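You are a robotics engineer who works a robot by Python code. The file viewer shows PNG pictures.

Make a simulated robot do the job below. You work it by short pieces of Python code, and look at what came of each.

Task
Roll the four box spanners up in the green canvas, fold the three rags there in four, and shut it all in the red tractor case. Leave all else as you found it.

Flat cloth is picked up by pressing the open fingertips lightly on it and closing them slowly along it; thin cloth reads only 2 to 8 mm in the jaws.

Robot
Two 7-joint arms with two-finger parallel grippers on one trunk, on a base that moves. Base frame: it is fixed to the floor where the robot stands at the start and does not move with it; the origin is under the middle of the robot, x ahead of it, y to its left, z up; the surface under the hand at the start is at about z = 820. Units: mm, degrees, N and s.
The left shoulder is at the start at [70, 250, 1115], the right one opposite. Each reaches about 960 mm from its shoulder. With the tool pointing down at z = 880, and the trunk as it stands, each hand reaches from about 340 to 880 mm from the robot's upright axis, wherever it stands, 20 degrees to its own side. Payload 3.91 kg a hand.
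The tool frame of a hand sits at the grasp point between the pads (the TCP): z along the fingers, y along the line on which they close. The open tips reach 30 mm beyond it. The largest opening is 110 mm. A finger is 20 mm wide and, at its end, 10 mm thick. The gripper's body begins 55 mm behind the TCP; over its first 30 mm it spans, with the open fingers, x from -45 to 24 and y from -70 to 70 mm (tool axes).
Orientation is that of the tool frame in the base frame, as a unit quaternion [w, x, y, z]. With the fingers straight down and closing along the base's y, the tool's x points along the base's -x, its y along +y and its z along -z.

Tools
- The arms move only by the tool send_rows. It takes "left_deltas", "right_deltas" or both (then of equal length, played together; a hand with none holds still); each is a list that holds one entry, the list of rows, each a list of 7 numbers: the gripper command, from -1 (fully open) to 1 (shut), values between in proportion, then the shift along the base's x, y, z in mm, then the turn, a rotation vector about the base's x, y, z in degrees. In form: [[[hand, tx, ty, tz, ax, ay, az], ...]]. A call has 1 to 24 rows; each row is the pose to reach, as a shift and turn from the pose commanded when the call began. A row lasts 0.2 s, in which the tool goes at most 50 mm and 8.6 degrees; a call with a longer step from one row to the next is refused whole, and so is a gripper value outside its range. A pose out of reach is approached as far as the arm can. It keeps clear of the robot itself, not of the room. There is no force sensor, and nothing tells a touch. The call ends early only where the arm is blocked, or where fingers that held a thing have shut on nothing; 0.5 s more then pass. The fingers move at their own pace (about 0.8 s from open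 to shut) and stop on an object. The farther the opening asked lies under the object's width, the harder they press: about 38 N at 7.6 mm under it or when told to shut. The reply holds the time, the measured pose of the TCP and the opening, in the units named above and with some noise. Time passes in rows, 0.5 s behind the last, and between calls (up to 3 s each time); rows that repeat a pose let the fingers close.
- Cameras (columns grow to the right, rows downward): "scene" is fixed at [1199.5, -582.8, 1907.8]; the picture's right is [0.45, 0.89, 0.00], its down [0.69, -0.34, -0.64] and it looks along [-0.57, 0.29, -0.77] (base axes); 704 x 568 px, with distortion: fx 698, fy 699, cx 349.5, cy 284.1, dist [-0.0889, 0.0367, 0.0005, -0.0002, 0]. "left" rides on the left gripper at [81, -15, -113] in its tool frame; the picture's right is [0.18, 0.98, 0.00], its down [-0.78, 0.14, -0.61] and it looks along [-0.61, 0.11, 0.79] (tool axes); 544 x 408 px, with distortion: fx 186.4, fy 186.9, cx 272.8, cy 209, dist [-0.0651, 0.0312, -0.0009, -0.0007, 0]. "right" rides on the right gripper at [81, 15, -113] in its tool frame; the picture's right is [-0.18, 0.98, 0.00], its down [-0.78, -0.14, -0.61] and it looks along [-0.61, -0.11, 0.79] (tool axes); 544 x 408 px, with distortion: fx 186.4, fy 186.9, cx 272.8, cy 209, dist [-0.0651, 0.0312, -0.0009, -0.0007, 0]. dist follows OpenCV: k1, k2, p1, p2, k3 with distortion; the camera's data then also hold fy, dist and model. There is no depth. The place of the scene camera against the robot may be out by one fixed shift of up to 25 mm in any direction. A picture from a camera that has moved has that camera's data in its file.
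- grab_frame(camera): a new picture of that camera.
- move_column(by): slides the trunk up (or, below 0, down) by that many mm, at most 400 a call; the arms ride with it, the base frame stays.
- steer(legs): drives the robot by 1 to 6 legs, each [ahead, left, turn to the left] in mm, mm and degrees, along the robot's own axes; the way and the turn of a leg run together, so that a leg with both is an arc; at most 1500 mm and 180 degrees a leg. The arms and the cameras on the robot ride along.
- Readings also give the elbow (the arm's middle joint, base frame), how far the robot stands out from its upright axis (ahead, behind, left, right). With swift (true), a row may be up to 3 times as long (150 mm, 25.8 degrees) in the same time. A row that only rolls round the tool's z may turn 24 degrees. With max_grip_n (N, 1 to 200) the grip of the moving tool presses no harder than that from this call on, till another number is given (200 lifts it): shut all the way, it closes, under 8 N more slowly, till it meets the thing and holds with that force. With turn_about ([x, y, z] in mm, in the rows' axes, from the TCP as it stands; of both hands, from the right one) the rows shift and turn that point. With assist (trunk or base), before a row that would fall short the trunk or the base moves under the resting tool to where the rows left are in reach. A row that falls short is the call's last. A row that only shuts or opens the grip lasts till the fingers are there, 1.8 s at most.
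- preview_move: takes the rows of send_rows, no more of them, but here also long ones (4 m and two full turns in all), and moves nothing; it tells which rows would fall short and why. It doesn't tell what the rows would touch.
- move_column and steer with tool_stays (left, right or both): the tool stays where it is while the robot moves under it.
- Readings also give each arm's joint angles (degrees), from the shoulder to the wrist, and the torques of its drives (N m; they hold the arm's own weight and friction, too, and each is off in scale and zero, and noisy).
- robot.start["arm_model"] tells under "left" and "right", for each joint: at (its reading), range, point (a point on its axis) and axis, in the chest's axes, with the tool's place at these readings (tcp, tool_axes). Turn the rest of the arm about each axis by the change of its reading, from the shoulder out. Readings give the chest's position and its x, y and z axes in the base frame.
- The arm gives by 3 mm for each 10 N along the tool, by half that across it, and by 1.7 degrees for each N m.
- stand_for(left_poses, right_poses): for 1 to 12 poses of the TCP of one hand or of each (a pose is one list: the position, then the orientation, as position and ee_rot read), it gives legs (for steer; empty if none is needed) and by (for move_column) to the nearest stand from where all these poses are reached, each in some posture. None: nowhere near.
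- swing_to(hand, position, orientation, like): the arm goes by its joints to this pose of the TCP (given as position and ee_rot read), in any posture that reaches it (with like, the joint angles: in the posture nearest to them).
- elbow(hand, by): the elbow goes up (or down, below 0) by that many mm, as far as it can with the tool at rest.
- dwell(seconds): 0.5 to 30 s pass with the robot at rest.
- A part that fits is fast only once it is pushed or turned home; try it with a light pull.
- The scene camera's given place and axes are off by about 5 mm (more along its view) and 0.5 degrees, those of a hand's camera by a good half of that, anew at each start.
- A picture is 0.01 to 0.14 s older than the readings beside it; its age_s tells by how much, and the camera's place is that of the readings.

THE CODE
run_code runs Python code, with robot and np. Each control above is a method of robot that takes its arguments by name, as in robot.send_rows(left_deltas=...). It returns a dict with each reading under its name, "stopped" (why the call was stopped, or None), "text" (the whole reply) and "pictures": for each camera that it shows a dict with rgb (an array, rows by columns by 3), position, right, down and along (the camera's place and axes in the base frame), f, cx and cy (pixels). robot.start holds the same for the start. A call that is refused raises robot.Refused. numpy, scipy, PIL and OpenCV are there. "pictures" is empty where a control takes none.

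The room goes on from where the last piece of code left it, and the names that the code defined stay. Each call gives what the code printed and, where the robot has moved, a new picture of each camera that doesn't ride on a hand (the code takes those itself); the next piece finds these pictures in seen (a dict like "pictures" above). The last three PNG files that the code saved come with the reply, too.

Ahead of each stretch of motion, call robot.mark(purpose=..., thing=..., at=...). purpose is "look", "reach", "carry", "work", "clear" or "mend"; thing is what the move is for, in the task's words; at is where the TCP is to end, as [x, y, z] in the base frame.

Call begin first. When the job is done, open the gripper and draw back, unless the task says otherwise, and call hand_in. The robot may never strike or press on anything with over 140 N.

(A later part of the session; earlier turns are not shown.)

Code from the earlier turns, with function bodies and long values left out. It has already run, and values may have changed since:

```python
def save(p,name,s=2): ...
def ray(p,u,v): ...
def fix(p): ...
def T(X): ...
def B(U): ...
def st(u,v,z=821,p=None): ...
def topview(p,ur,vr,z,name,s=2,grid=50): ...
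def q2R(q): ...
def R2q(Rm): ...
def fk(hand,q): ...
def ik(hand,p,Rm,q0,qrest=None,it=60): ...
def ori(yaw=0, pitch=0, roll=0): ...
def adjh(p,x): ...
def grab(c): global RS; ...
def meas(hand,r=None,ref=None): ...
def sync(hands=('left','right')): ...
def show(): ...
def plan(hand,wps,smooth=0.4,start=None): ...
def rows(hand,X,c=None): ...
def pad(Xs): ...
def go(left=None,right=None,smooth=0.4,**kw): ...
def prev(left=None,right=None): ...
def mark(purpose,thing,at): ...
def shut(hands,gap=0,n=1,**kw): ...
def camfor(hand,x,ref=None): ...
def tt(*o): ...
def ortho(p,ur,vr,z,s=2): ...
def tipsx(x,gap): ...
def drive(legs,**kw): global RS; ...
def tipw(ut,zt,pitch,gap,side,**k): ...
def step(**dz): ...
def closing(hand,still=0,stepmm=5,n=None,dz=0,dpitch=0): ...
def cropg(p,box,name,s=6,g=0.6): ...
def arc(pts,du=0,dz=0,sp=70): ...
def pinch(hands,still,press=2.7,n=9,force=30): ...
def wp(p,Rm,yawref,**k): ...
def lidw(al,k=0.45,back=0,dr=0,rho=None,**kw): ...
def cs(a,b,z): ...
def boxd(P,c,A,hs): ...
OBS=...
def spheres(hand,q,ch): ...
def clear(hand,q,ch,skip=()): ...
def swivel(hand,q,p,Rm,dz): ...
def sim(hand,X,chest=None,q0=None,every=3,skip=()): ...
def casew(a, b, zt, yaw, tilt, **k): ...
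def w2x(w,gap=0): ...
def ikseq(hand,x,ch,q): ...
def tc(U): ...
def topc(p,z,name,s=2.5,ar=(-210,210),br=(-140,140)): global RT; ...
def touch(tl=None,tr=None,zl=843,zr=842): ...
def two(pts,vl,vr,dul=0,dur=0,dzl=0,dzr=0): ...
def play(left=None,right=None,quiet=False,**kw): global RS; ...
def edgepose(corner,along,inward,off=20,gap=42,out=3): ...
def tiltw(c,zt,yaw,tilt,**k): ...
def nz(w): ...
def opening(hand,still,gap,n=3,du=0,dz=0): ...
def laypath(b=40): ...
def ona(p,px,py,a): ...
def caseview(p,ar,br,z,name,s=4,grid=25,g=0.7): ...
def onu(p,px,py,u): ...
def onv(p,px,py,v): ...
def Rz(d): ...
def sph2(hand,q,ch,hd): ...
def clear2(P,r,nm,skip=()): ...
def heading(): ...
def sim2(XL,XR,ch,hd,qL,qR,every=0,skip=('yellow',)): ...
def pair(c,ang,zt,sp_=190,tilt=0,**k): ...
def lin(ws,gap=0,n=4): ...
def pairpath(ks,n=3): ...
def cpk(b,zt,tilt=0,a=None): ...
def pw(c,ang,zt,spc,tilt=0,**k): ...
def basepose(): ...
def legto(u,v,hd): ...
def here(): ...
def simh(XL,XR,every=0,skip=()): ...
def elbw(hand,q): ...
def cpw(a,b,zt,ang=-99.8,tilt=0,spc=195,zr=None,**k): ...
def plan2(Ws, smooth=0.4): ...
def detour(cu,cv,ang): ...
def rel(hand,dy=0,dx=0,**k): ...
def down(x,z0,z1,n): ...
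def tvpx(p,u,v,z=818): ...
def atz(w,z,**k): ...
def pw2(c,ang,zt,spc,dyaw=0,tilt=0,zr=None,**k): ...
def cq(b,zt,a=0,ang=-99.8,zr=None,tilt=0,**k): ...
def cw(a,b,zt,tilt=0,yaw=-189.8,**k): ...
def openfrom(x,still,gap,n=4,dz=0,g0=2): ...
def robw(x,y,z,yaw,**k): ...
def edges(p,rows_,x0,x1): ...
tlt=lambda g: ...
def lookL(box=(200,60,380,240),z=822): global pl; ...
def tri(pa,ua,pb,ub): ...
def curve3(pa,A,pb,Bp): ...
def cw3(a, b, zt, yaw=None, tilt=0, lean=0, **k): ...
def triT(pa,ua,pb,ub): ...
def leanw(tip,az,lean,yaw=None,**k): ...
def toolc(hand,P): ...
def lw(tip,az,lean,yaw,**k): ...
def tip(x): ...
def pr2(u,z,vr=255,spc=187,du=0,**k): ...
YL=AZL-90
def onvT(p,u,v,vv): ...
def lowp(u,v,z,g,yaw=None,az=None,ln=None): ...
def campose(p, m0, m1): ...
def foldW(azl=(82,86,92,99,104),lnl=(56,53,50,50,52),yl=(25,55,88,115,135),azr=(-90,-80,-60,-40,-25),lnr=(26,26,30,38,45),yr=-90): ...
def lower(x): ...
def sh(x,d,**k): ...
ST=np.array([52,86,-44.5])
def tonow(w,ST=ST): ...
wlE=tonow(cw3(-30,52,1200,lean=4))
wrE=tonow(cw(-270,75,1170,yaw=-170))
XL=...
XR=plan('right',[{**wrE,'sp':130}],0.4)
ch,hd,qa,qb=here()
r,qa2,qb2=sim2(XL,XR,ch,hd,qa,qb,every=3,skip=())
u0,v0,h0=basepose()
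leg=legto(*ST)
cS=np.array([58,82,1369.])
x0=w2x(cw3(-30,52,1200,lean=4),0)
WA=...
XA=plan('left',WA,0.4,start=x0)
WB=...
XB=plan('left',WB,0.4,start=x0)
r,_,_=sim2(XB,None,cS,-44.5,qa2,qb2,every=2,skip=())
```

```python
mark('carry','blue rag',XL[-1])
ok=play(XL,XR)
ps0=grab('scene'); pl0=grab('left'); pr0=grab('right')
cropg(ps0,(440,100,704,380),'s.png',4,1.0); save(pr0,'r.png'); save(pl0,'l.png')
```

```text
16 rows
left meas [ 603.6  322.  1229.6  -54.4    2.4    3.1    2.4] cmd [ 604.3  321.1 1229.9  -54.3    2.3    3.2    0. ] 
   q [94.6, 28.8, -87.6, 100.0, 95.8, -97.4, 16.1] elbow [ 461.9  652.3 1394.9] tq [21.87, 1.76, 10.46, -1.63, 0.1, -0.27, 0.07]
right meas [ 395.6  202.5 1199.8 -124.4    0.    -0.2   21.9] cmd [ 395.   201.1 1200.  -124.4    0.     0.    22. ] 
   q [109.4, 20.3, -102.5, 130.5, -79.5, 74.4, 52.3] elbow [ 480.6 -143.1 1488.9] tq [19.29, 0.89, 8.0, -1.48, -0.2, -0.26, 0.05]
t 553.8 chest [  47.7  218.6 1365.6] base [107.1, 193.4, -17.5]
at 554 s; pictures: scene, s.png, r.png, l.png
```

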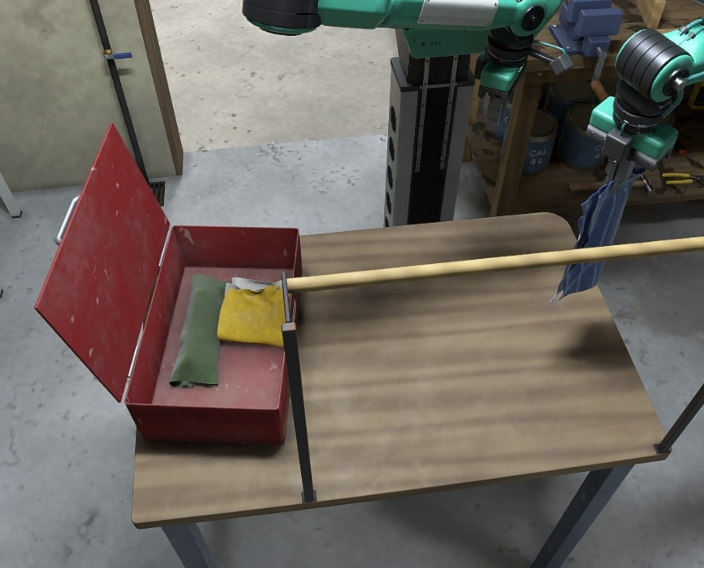

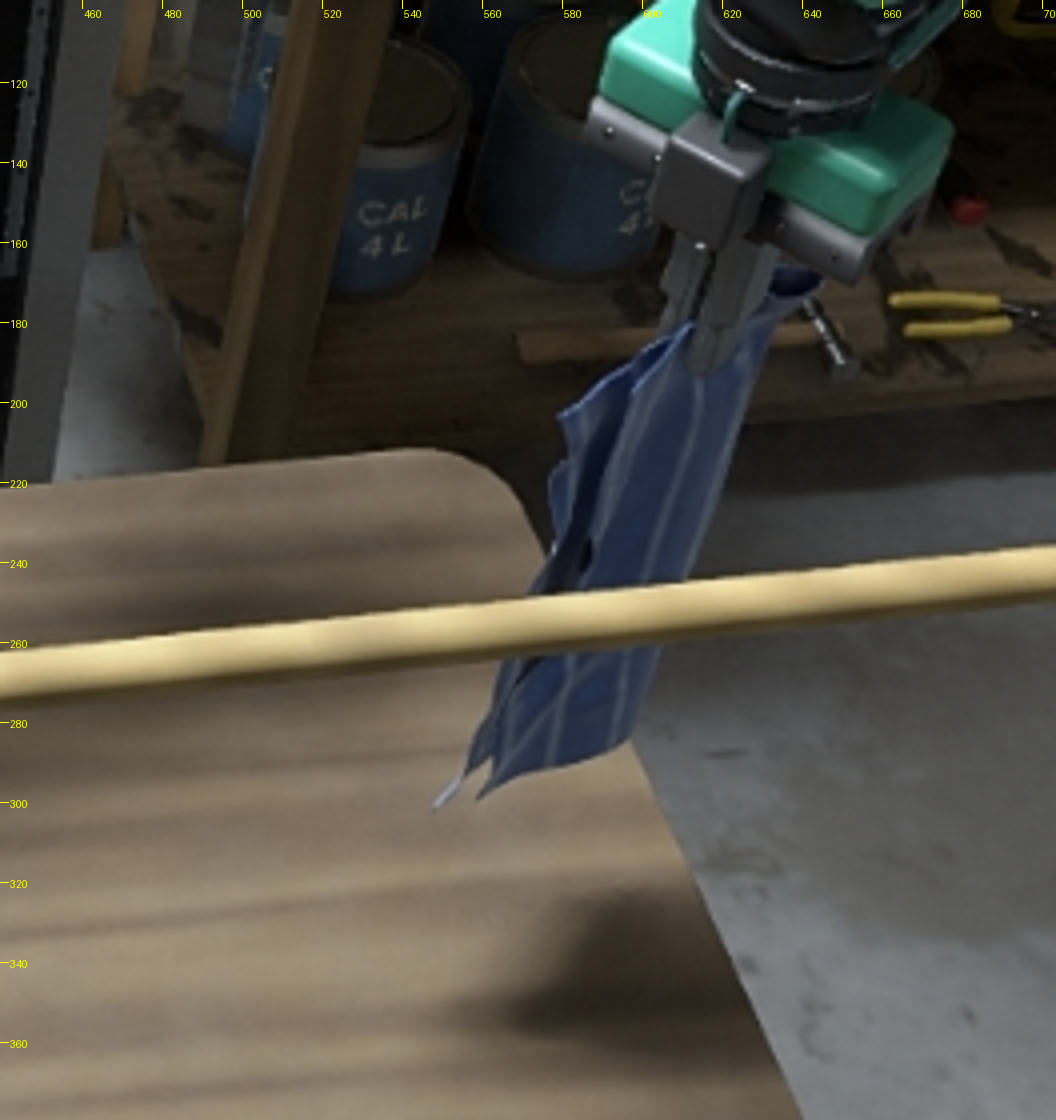

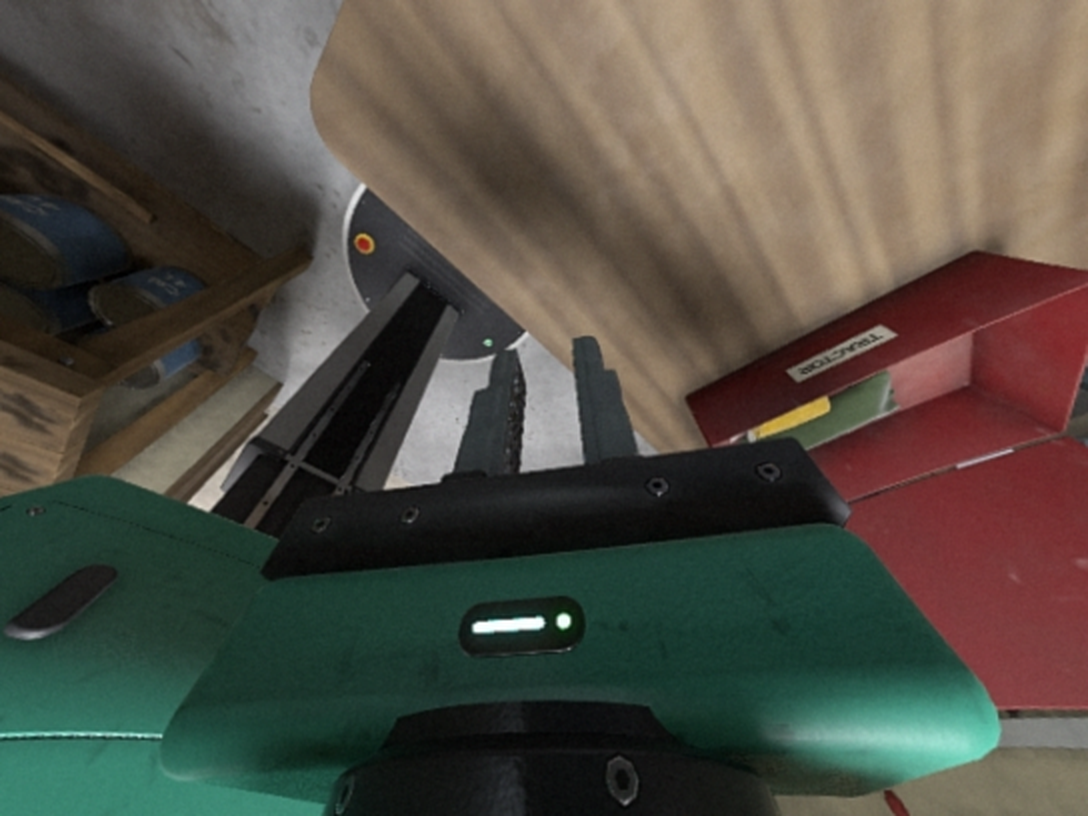

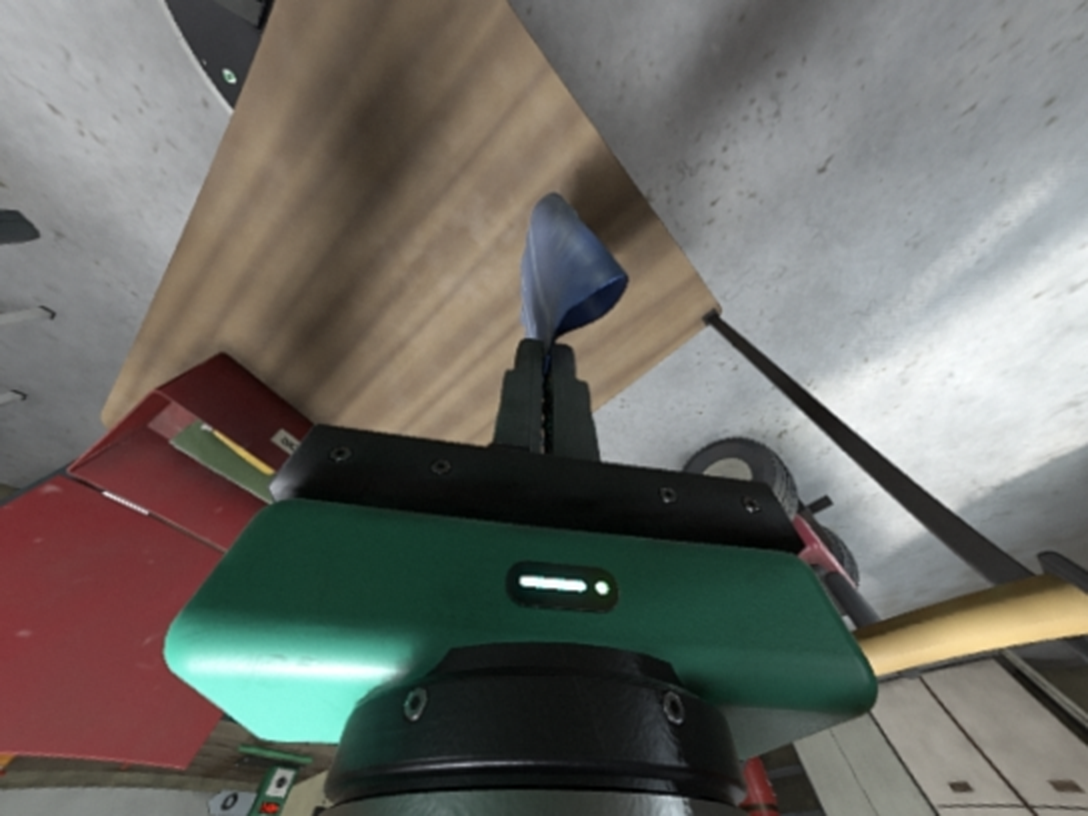

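```python
print(triT(pl0,(277,98),ps0,(597.5,284.5)))
x=meas('left'); Rm=ori(*x[3:6]); t0=tip(x)
def onpad(p,uv,x):
    Rm=ori(*x[3:6]); t0=tip(x); o,d=ray(p,*uv); o2=T(o); d=T(o+d)-o2
    s=((t0-o2)@Rm[:,1])/(d@Rm[:,1]); P=o2+s*d; return P.round(),((P-t0)@Rm).round()
for uv in [(597.5,284.5),(559,299),(548,302),(579,203),(597,198),(645,168)]: print(uv,onpad(ps0,uv,x))
```

```text
(array([575.7, 365.9, 937.6]), 11.3)
(597.5, 284.5) (array([543., 404., 887.]), array([ 79.,   0., 318.]))
(559, 299) (array([639., 271., 984.]), array([-78.,   0., 211.]))
(548, 302) (array([ 663.,  238., 1012.]), array([-118.,    0.,  181.]))
(579, 203) (array([ 671.,  229., 1239.]), array([-114.,    0.,  -47.]))
(597, 198) (array([ 637.,  276., 1211.]), array([-58.,   0., -15.]))
(645, 168) (array([ 547.,  401., 1178.]), array([94., -0., 28.]))
at 554 s; pictures: none, as the robot has not moved
```

```python
mark('carry','blue rag',w2x(cw3(-30,52,1200,lean=4),0))
drive([legto(*ST)]); show(); print(basepose(),tc(tip(meas('left'))))
ps=grab('scene'); pl=grab('left'); pr=grab('right')
cropg(ps,(120,60,400,440),'s.png',3.5,0.8); cropg(pr,(100,0,544,300),'r.png',3,0.8); cropg(pl,(150,0,400,230),'l.png',4,0.7)
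```

```text
left meas [ 528.1 -236.4 1229.7  -99.    -0.4    3.9    2.4] cmd [ 528.1 -236.4 1229.7  -99.    -0.4    3.9    0. ] 
   q [94.6, 28.9, -87.6, 100.0, 95.8, -97.4, 16.1] elbow [ 660.4   97.8 1395.1] tq [21.94, 0.72, 10.36, -1.9, 0.02, -0.31, 0.1]
right meas [ 296.2 -175.1 1200.1 -169.2    0.1   -0.1   21.9] cmd [ 296.2 -175.1 1200.1 -169.2    0.1   -0.1   22. ] 
   q [109.5, 20.2, -102.5, 130.5, -79.5, 74.4, 52.4] elbow [ 114.1 -479.8 1489.1] tq [19.37, 1.48, 8.16, -1.66, -0.14, -0.23, 0.06]
t 557.3 chest [  60.6   81.6 1365.3] base [85.0, 64.0, -62.5]
(np.float64(60.1469190557383), np.float64(87.76871953094943), -43.9) [ -24.5   61.3 1199.8]
Traceback (most recent call last):
  File "code246", line 4, in <module>
    cropg(ps,(120,60,400,440),'s.png',3.5,0.8); cropg(pr,(100,0,544,300),'r.png',3,0.8); cropg(pl,(150,0,400,230),'l.png',4,0.7)
    ~~~~~^^^^^^^^^^^^^^^^^^^^^^^^^^^^^^^^^^^^^
  File "code33", line 3, in cropg
    q=dict(p); q['rgb']=(255*(p['rgb']/255.)**g).astype('u1'); crop(q,box,name,s)
                                                               ~~~~^^^^^^^^^^^^^^
  File "code2", line 24, in crop
    im=Image.fromarray(p['rgb']).crop(box); im=im.resize((im.width*s,im.height*s),Image.BICUBIC)
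                                               ~~~~~~~~~^^^^^^^^^^^^^^^^^^^^^^^^^^^^^^^^^^^^^^^^
TypeError: 'float' object cannot be interpreted as an integer
at 558 s; pictures: scene
```

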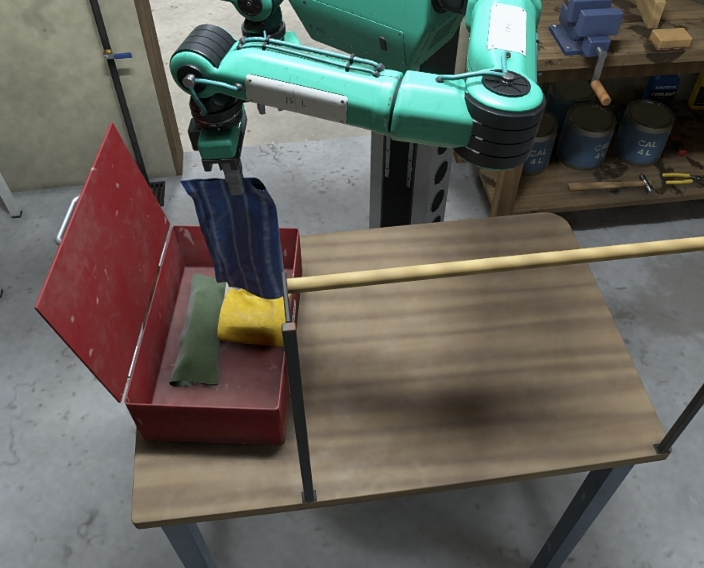

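```python
cropg(ps,(150,150,330,330),'s.png',6,0.7); cropg(pr,(0,0,544,300),'r.png',2,0.8); cropg(pl,(150,0,400,230),'l.png',4,0.7)
```

```text
at 558 s; pictures: s.png, r.png, l.png
```

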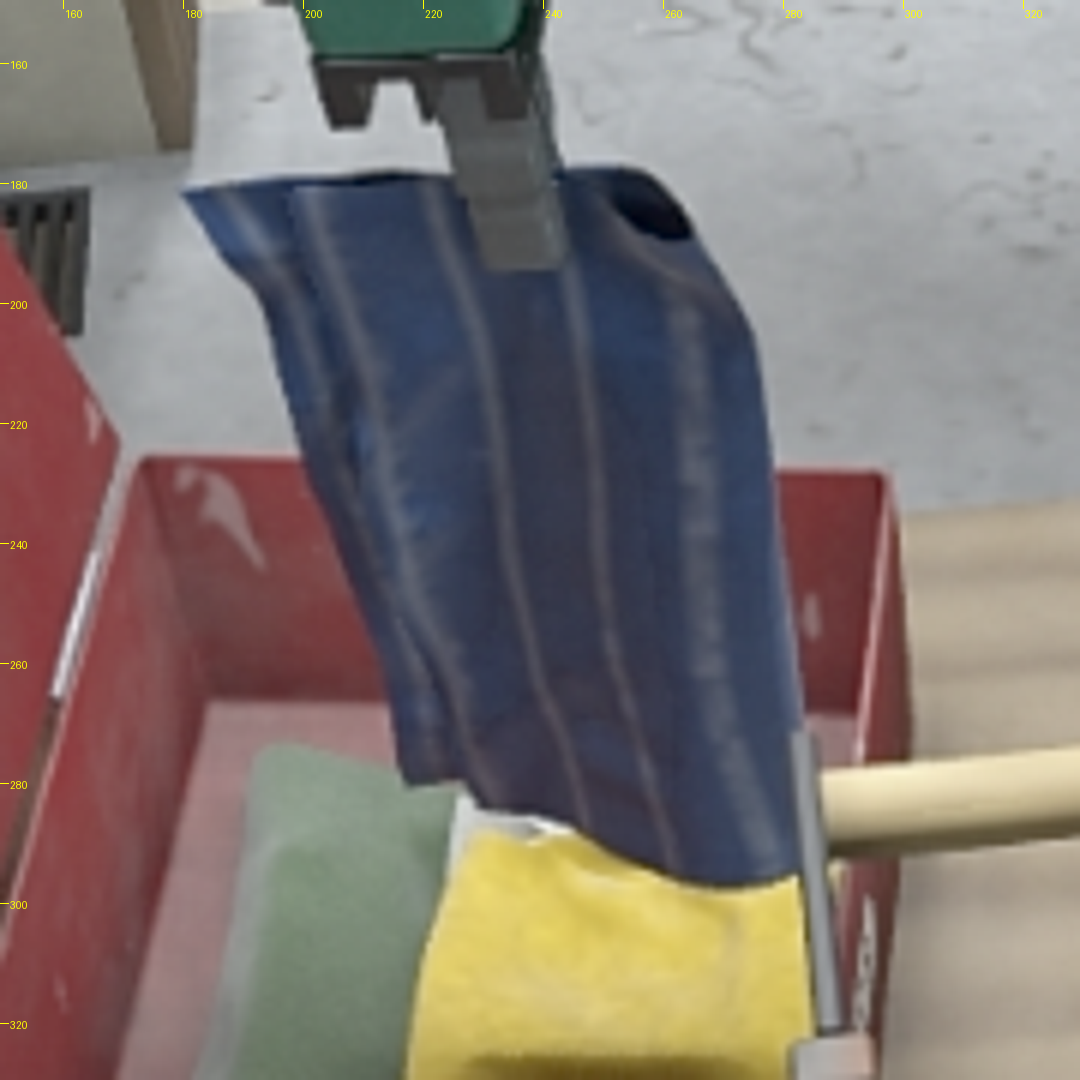

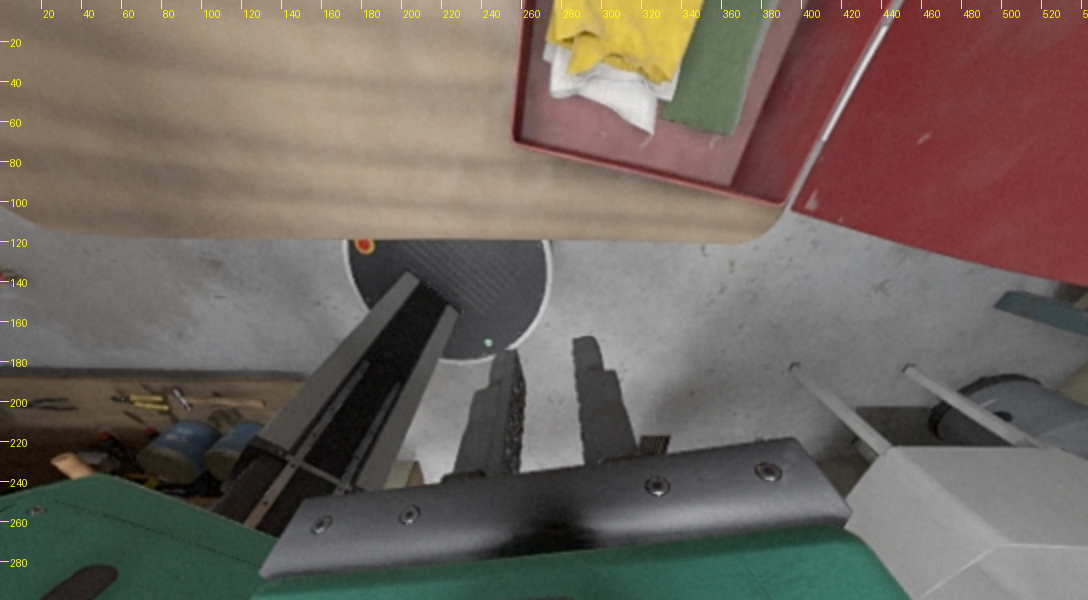

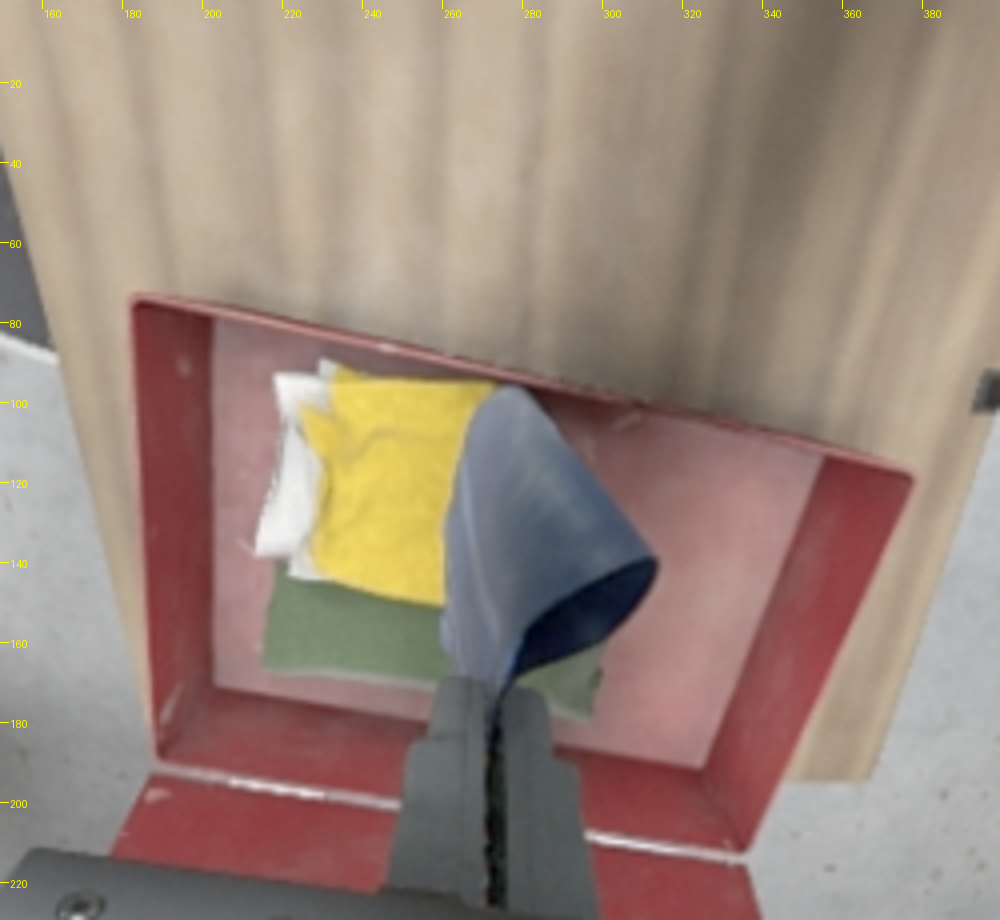

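```python
x1=meas('left'); x0=np.array([603.6,322.,1229.6,-54.4,2.4,3.1,2.4])
def rayT(p,uv,x):
    o,d=ray(p,*uv); o2=T(o); d=T(o+d)-o2; Rm=ori(*x[3:6]); return (o2-tip(x))@Rm,d@Rm
def tri_tool(u0,u1):
    o1,d1=rayT(ps0,u0,x0); o2,d2=rayT(ps,u1,x1)
    t=np.linalg.lstsq(np.array([d1,-d2]).T,o2-o1,rcond=None)[0]; p1=o1+d1*t[0]; p2=o2+d2*t[1]; P=(p1+p2)/2
    W=tip(x1)+ori(*x1[3:6])@P
    return P.round(),round(float(np.linalg.norm(p1-p2)),1),(tc(W)-tc(tip(x1))).round()
for nm,a,b in [('tips',(615,193),(237,194.5)),('short bot hem',(559,299),(228.5,284)),('long bot hem',(548,302),(217,280)),('stripe a',(564,294.5),(247,288)),('stripe b',(577,292),(262,296)),('stripe c',(593,286.5),(277,296.5)),('fold bot',(597.5,284.5),(284,294)),('long top',(579,203),(180,181)),('short top',(597,198),(198,181)),('fold top',(645,169),(264,189))]:
    print(nm,tri_tool(a,b))
cropg(ps0,(530,250,620,320),'s0.png',10,0.6); cropg(ps,(205,250,295,320),'s.png',10,0.6)
```

```text
tips (array([-4.,  4., 13.]), 2.9, array([  4.,  -3., -14.]))
short bot hem (array([-63.,  -7., 233.]), 0.5, array([  -7.,  -47., -236.]))
long bot hem (array([-83., -15., 230.]), 0.7, array([ -15.,  -68., -235.]))
stripe a (array([-34., -12., 252.]), 1.1, array([ -13.,  -17., -254.]))
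stripe b (array([ -8.,  -1., 261.]), 0.1, array([  -2.,   10., -261.]))
stripe c (array([ 20.,  11., 254.]), 7.0, array([  10.,   37., -252.]))
fold bot (array([ 31.,  12., 252.]), 14.3, array([  10.,   48., -249.]))
long top (array([-86.,  -9., -11.]), 10.6, array([ -8., -86.,   5.]))
short top (array([-57.,   0., -13.]), 2.6, array([  1., -58.,   9.]))
fold top (array([ 43.,  19., -12.]), 6.8, array([18., 43., 15.]))
at 558 s; pictures: s0.png, s.png
```

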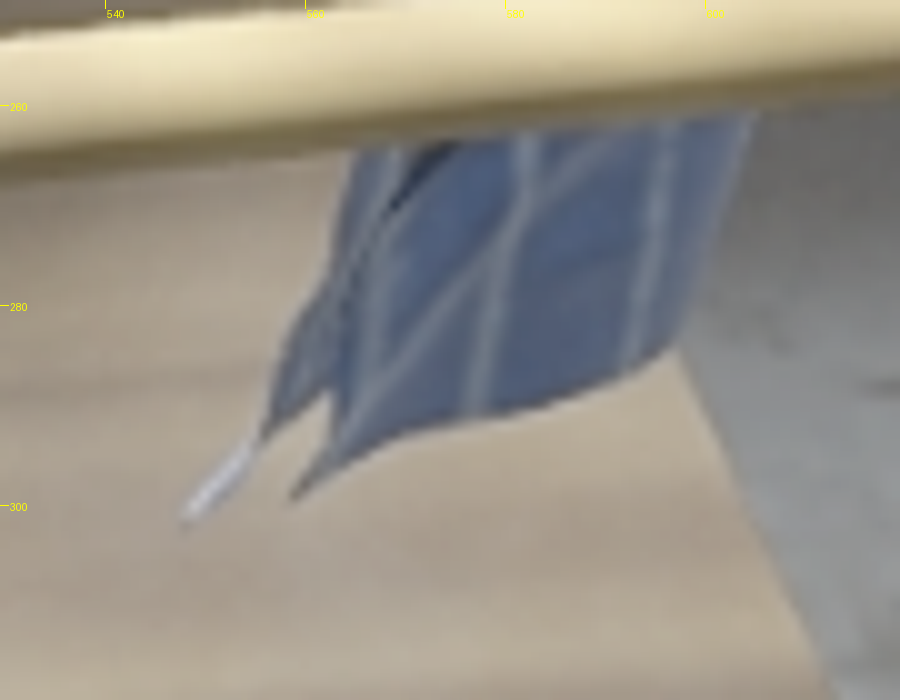

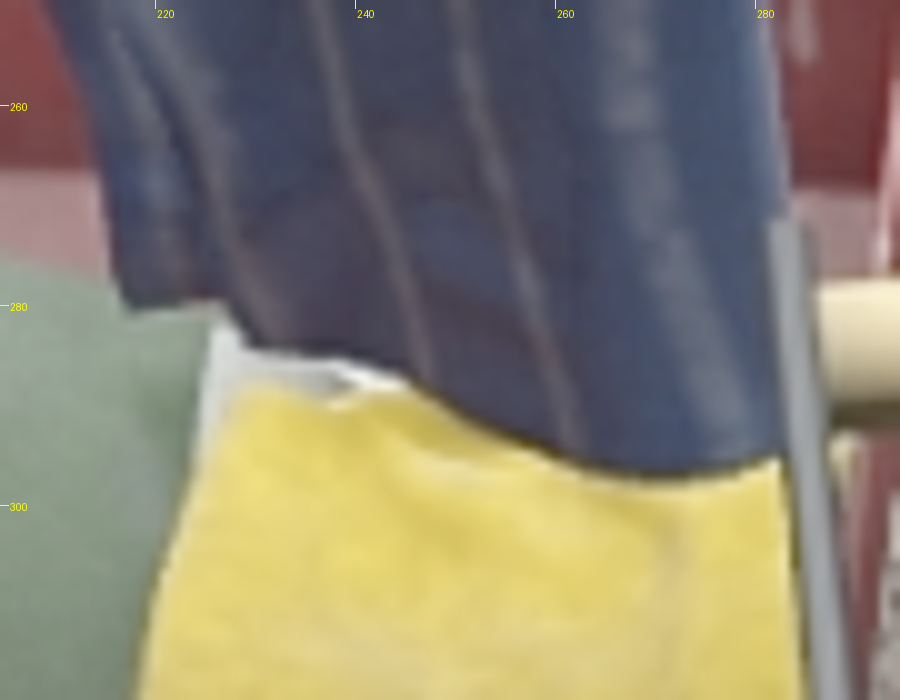

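```python
WA=[cw3(-8,52,1130,lean=3,sp=160),cw3(2,52,1085,lean=3,sp=120),cw3(24,52,1058,lean=3,sp=90),cw3(72,52,1020,lean=3,sp=90),cw3(116,52,980,lean=3,sp=90),cw3(150,52,947,lean=3,sp=90)]
XA=plan('left',WA,0.4); simh(XA,None); prev(XA)
mark('carry','blue rag',XA[-1])
play(XA)
ps=grab('scene'); pl=grab('left')
cropg(ps,(150,230,330,420),'s.png',6,0.7); cropg(pl,(100,0,400,260),'l.png',4,0.7); caseview(pl,(-60,200),(-80,130),822,'t.png')
```

```text
{'left': [(50, 'rod', 'elbow', 8), 0, 18], 'right': [(231, 'lid', 'body', 0), 0, 14], 'self': (83, 'body', 'cam', 0)}
every row is in reach
18 rows
left meas [ 698.5 -274.2  976.9  -99.8   -0.7    3.1    2.4] cmd [ 698.4 -274.8  977.   -99.8   -0.5    3.     0. ] 
   q [75.5, 23.7, -94.9, 63.3, 81.5, -77.4, -14.7] elbow [ 639.6   71.9 1270.9] tq [25.42, 1.77, 8.34, 0.69, -0.02, -0.1, 0.1]
right meas [ 296.5 -174.1 1200.2 -169.2    0.1   -0.1   21.9] cmd [ 296.2 -175.1 1200.1 -169.2    0.1   -0.1   22. ] 
   q [109.5, 20.2, -102.5, 130.6, -79.6, 74.3, 52.5] elbow [ 114.1 -479.8 1489.1] tq [19.36, 1.09, 8.12, -1.79, -0.11, -0.2, 0.0]
t 562.4 chest [  61.3   81.8 1365.8] base [85.1, 64.1, -62.4]
at 564 s; pictures: scene, s.png, l.png, t.png
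```

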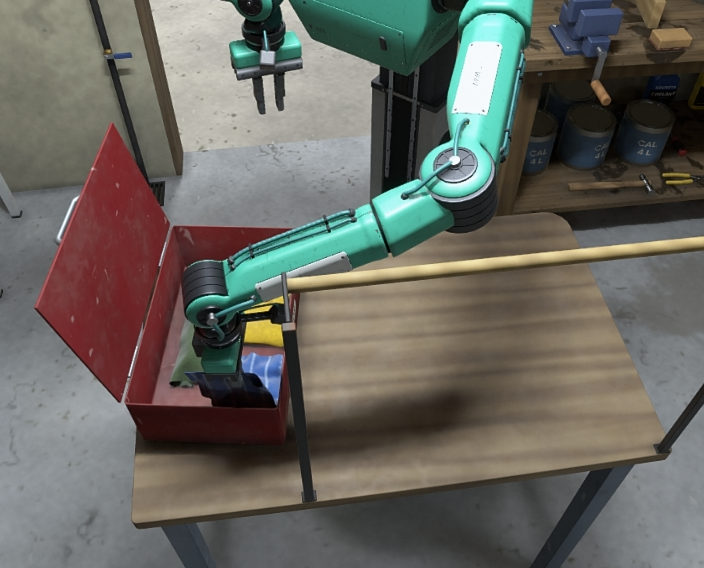

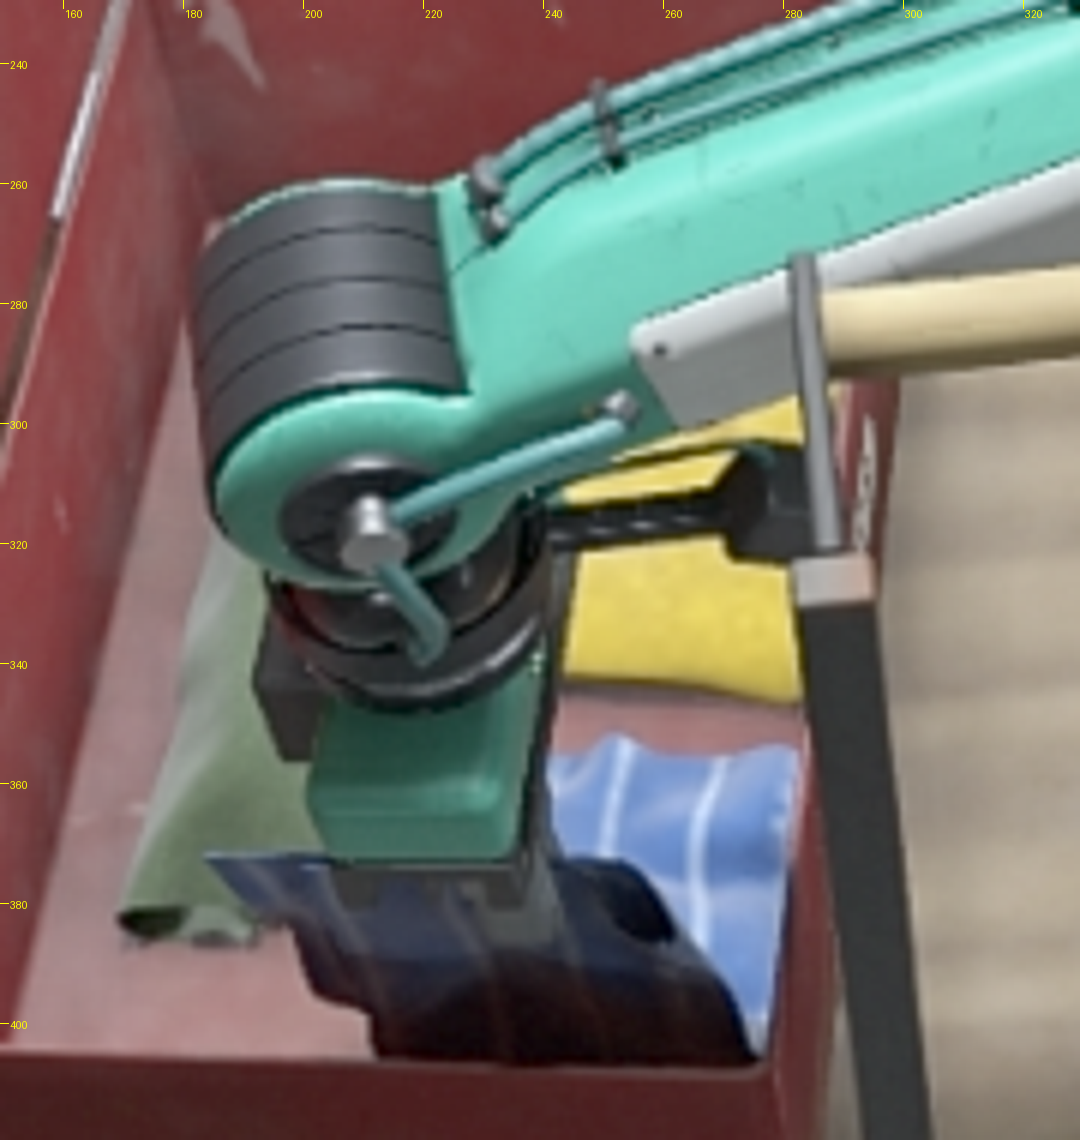

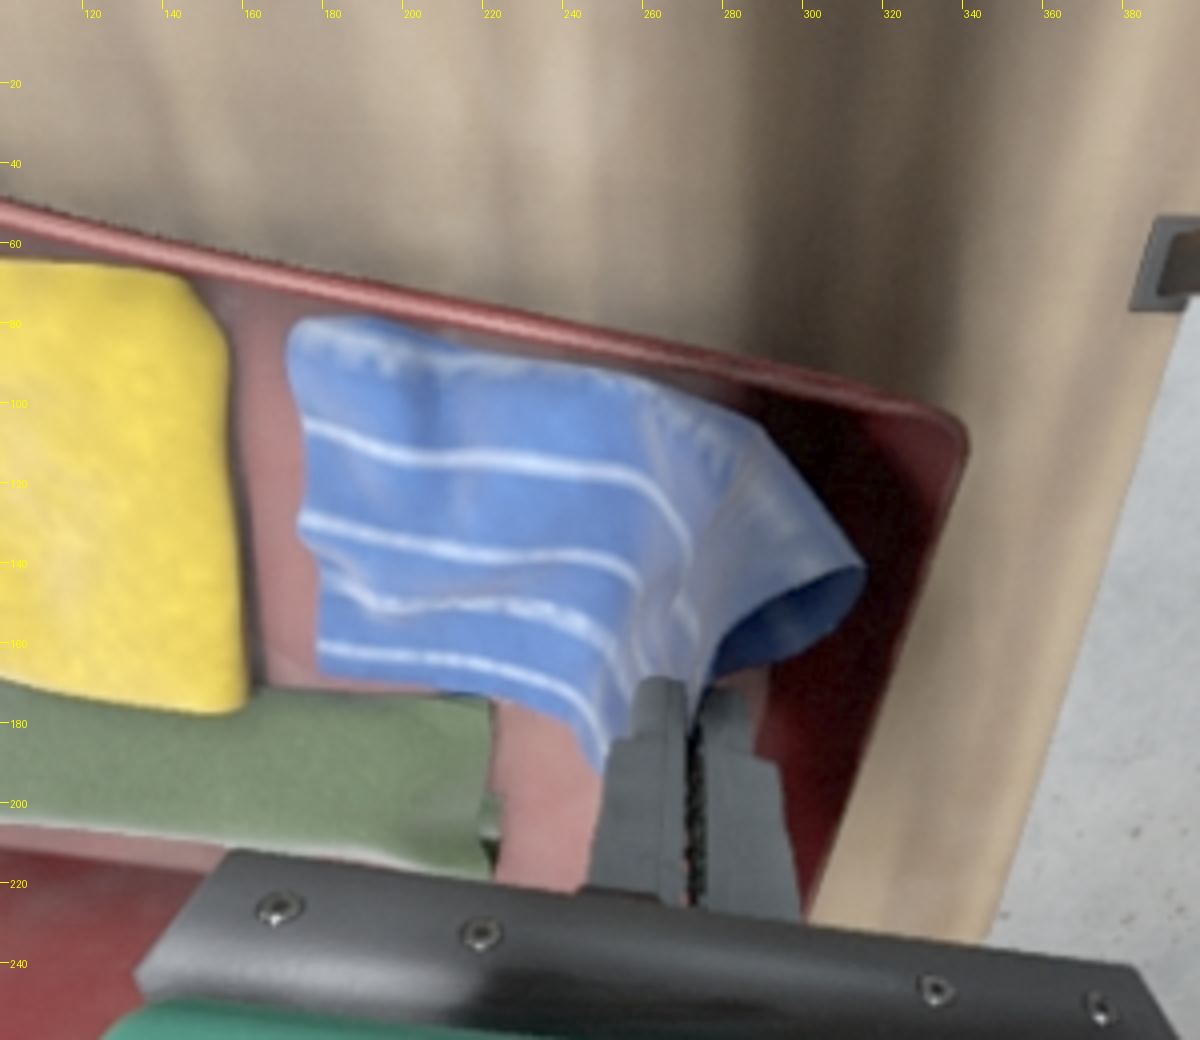

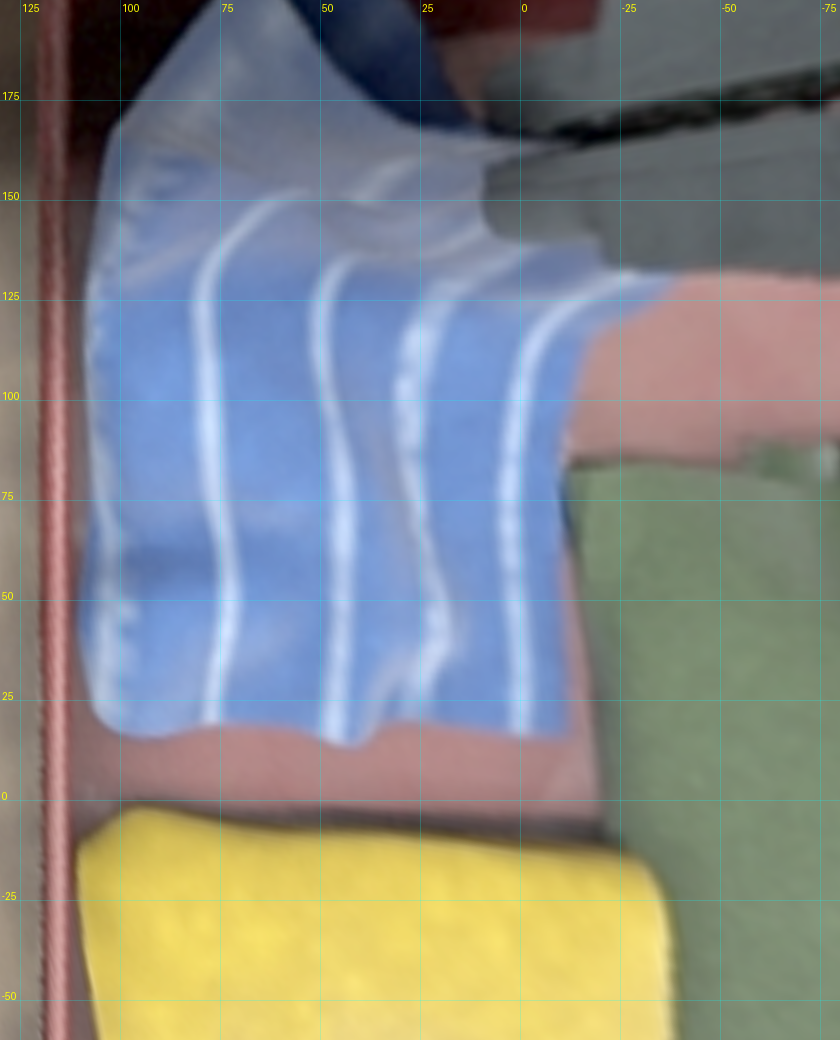

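```python
WB=[cw3(128,53,932,lean=3,tilt=-4,sp=80),cw3(95,54,915,lean=4,tilt=-10,sp=80),cw3(68,55,891,lean=5,tilt=-18,sp=80),cw3(53,56,866,lean=7,tilt=-25,sp=70),cw3(48,56,848,lean=8,tilt=-29,sp=60)]
XB=plan('left',WB,0.4); simh(XB,None,every=3); prev(XB)
x=XB[-1]; Rm=ori(*x[3:6]); print('cam',tc(x[:3]+Rm@np.array([81,-15,-113])))
```

```text
0  l [ 75.  23. -95.  63.  81. -77. -14.] e0 (65, 'rod', 'elbow') r [ 110.   20. -102.  131.  -80.   74.   52.] e0 (232, 'lid', 'body') 234
3  l [ 74.  24. -99.  73.  73. -74.  -3.] e0 (63, 'rod', 'elbow') r [ 110.   20. -102.  131.  -80.   74.   52.] e0 (232, 'lid', 'body') 217
6  l [  73.   23. -104.   80.   62.  -74.   10.] e0 (54, 'wallL', 'body') r [ 110.   20. -102.  131.  -80.   74.   52.] e0 (232, 'lid', 'body') 193
9  l [  71.   19. -109.   82.   51.  -77.   20.] e0 (44, 'wallL', 'cam') r [ 110.   20. -102.  131.  -80.   74.   52.] e0 (232, 'lid', 'body') 185
12  l [  70.   17. -112.   80.   47.  -78.   23.] e0 (21, 'wallL', 'cam') r [ 110.   20. -102.  131.  -80.   74.   52.] e0 (232, 'lid', 'body') 188
{'left': [(21, 'wallL', 'cam', 12), 0, 35], 'right': [(232, 'lid', 'body', 0), 0, 13], 'self': (185, 'fore', 'cam', 9)}
every row is in reach
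cam [-34.4 119.8 975.9]
at 568 s; pictures: scene
```

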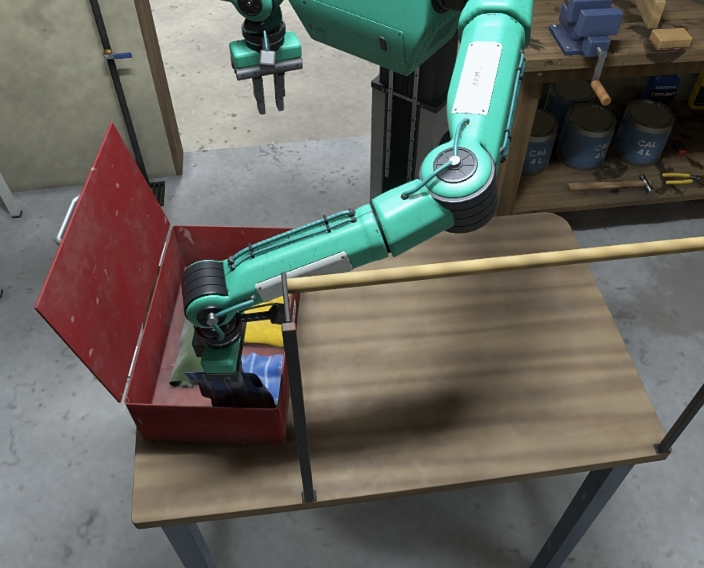

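```python
mark('work','blue rag, second fold',XB[-1])
play(XB)
ps=grab('scene'); pl=grab('left'); pr=grab('right')
cropg(ps,(170,270,310,420),'s.png',7,0.7); cropg(pl,(120,0,500,260),'l.png',3,0.6); caseview(pl,(-40,200),(-60,130),826,'t.png',g=0.6)
```

```text
13 rows
left meas [ 583.9 -252.9  874.2 -101.1  -30.     2.4    2.4] cmd [ 583.9 -253.1  874.  -101.2  -29.9    2.5    0. ] 
   q [70.3, 16.7, -112.4, 81.1, 46.8, -78.0, 24.1] elbow [ 609.7   38.5 1227.8] tq [21.74, 0.76, 8.74, 0.4, -0.33, -0.39, 0.03]
right meas [ 296.3 -174.5 1200.2 -169.2    0.1   -0.1   21.9] cmd [ 296.2 -175.1 1200.1 -169.2    0.1   -0.1   22. ] 
   q [109.4, 20.2, -102.6, 130.5, -79.7, 74.3, 52.4] elbow [ 114.1 -479.8 1489.1] tq [19.48, 1.66, 8.05, -1.61, -0.12, -0.2, 0.01]
t 571.7 chest [  60.7   81.7 1366.5] base [85.1, 64.1, -62.4]
at 574 s; pictures: scene, s.png, l.png, t.png
```

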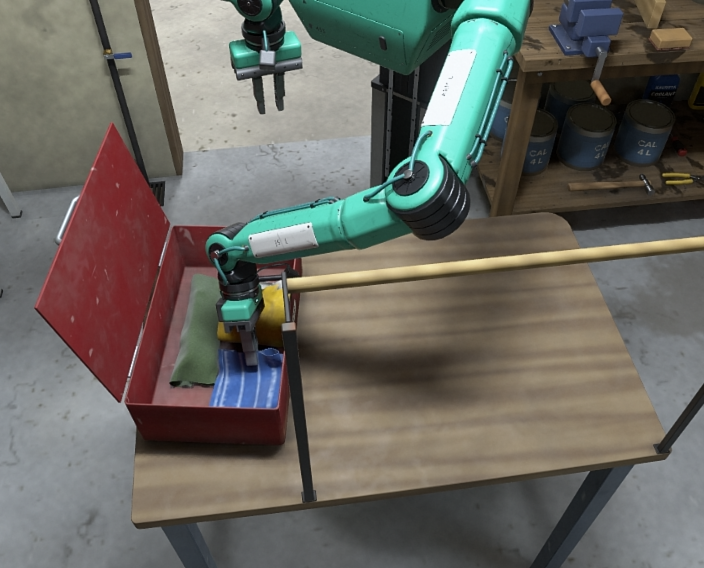

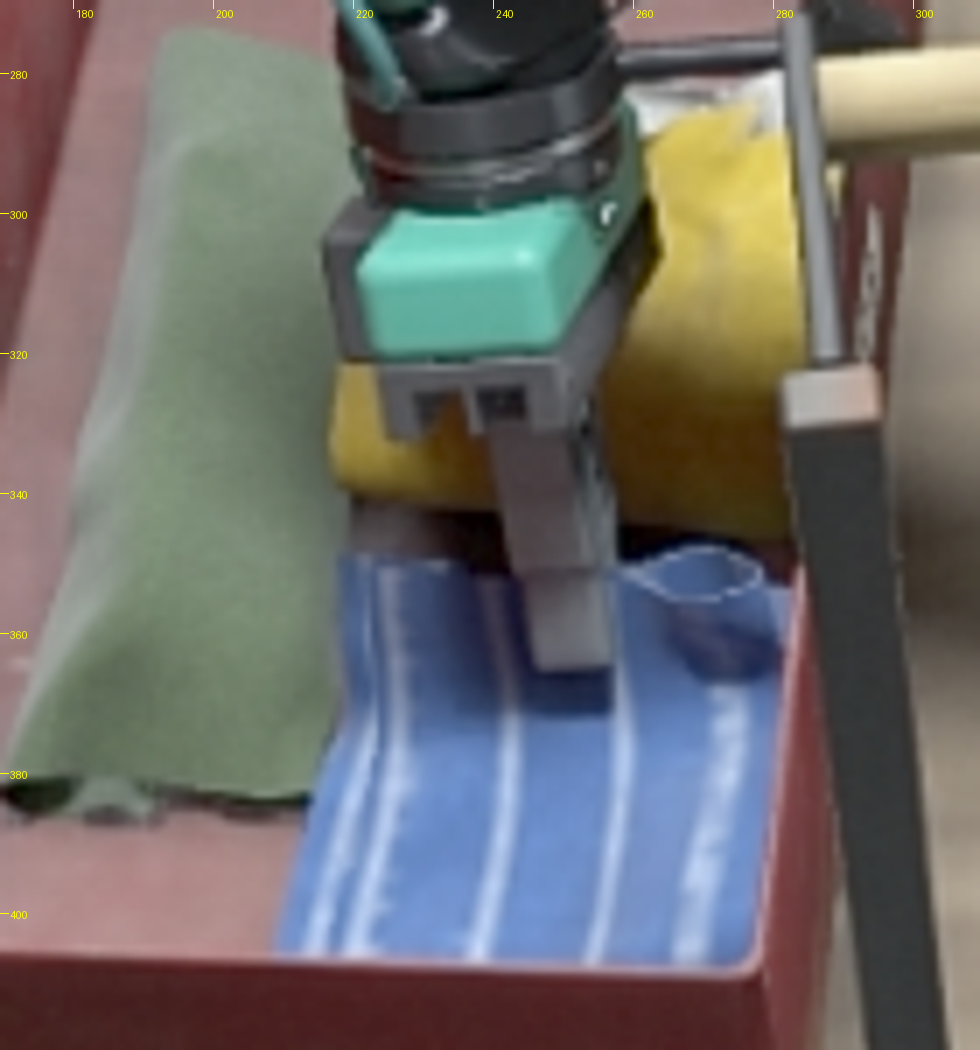

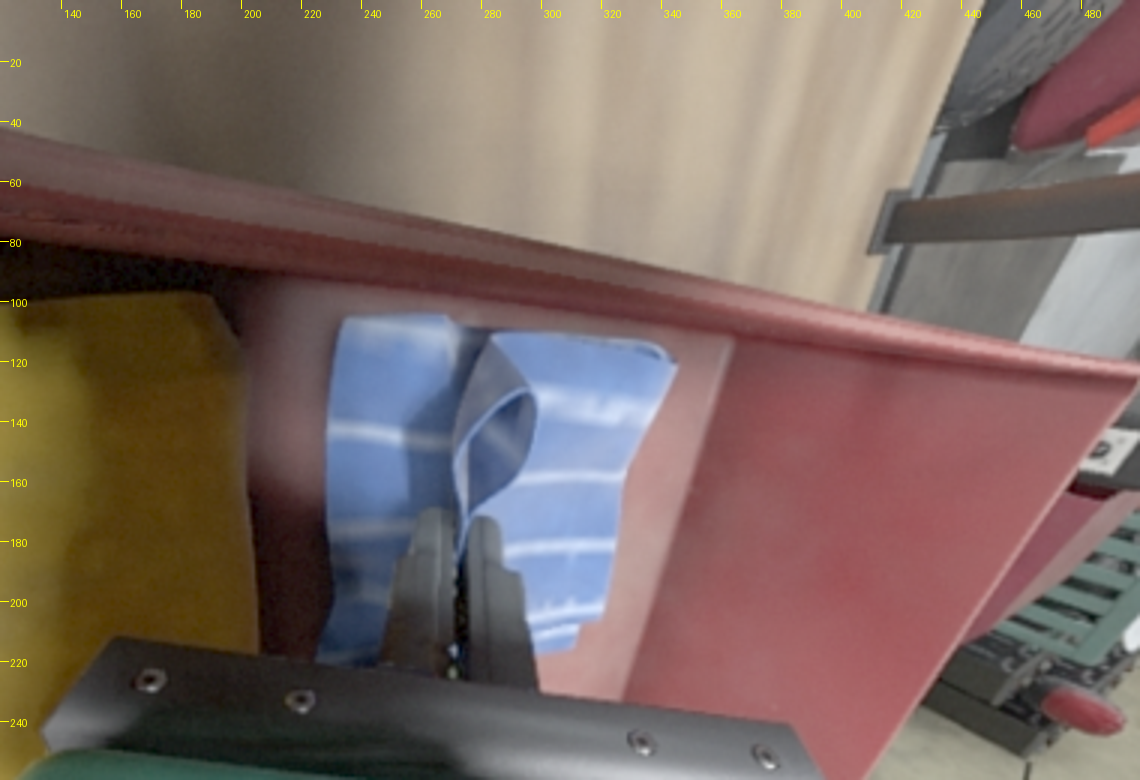

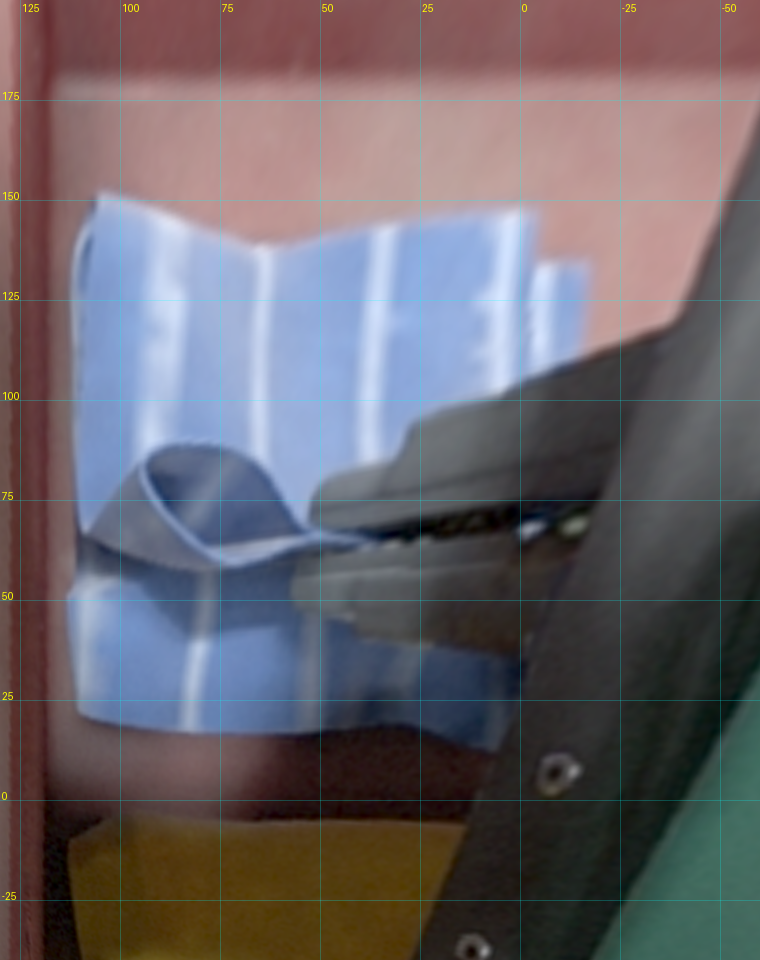

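```python
seq=[(44,56,844,-30,8,0),(42,56,842,-30,8,0),(40,57,842,-29,8,9),(37,59,842,-27,8,16),(32,61,841,-24,8,16),(26,64,841,-21,8,16),(21,67,841,-18,8,16),(17,69,846,-17,8,16)]
X1=np.array([w2x(cw3(a,b,z,tilt=t,lean=l),g) for a,b,z,t,l,g in seq])
X2=plan('left',[cw3(10,68,868,tilt=-15,lean=8,sp=80),cw3(20,58,930,tilt=-6,lean=5,sp=150),cw3(40,45,975,tilt=0,lean=3,sp=150)],0.3,start=X1[-1])
XL=np.vstack([X1,X2]); simh(XL,None); prev(XL)
mark('work','blue rag, second fold',X1[-1]); play(X1,quiet=True)
mark('clear','blue rag',X2[-1]); play(X2)
ps=grab('scene'); pl=grab('left'); pr=grab('right')
cropg(pl,(140,20,420,220),'l.png',4,0.6); caseview(pl,(-180,200),(-110,130),830,'t.png',s=3,g=0.6)
```

```text
{'left': [(13, 'wallL', 'cam', 1), 0, 34], 'right': [(231, 'lid', 'body', 0), 0, 14], 'self': (167, 'fore', 'cam', 12)}
every row is in reach
7 rows
left meas [ 590.1 -263.3 1006.1 -100.1   -0.4    3.    16.3] cmd [ 588.8 -263.  1005.   -99.8   -0.5    3.    16. ] 
   q [77.1, 26.1, -95.7, 84.0, 79.5, -80.5, 3.2] elbow [ 648.7   85.4 1282.1] tq [22.52, 1.22, 9.48, 0.64, 0.01, -0.1, 0.01]
right meas [ 296.5 -174.3 1200.2 -169.2    0.1   -0.1   21.9] cmd [ 296.2 -175.1 1200.1 -169.2    0.1   -0.1   22. ] 
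   q [109.5, 20.2, -102.5, 130.5, -79.5, 74.4, 52.4] elbow [ 114.1 -479.8 1489.1] tq [19.87, 0.78, 8.17, -1.59, -0.13, -0.22, 0.03]
t 581.9 chest [  61.1   81.7 1365.4] base [85.1, 64.1, -62.4]
at 582 s; pictures: scene, l.png, t.png
```

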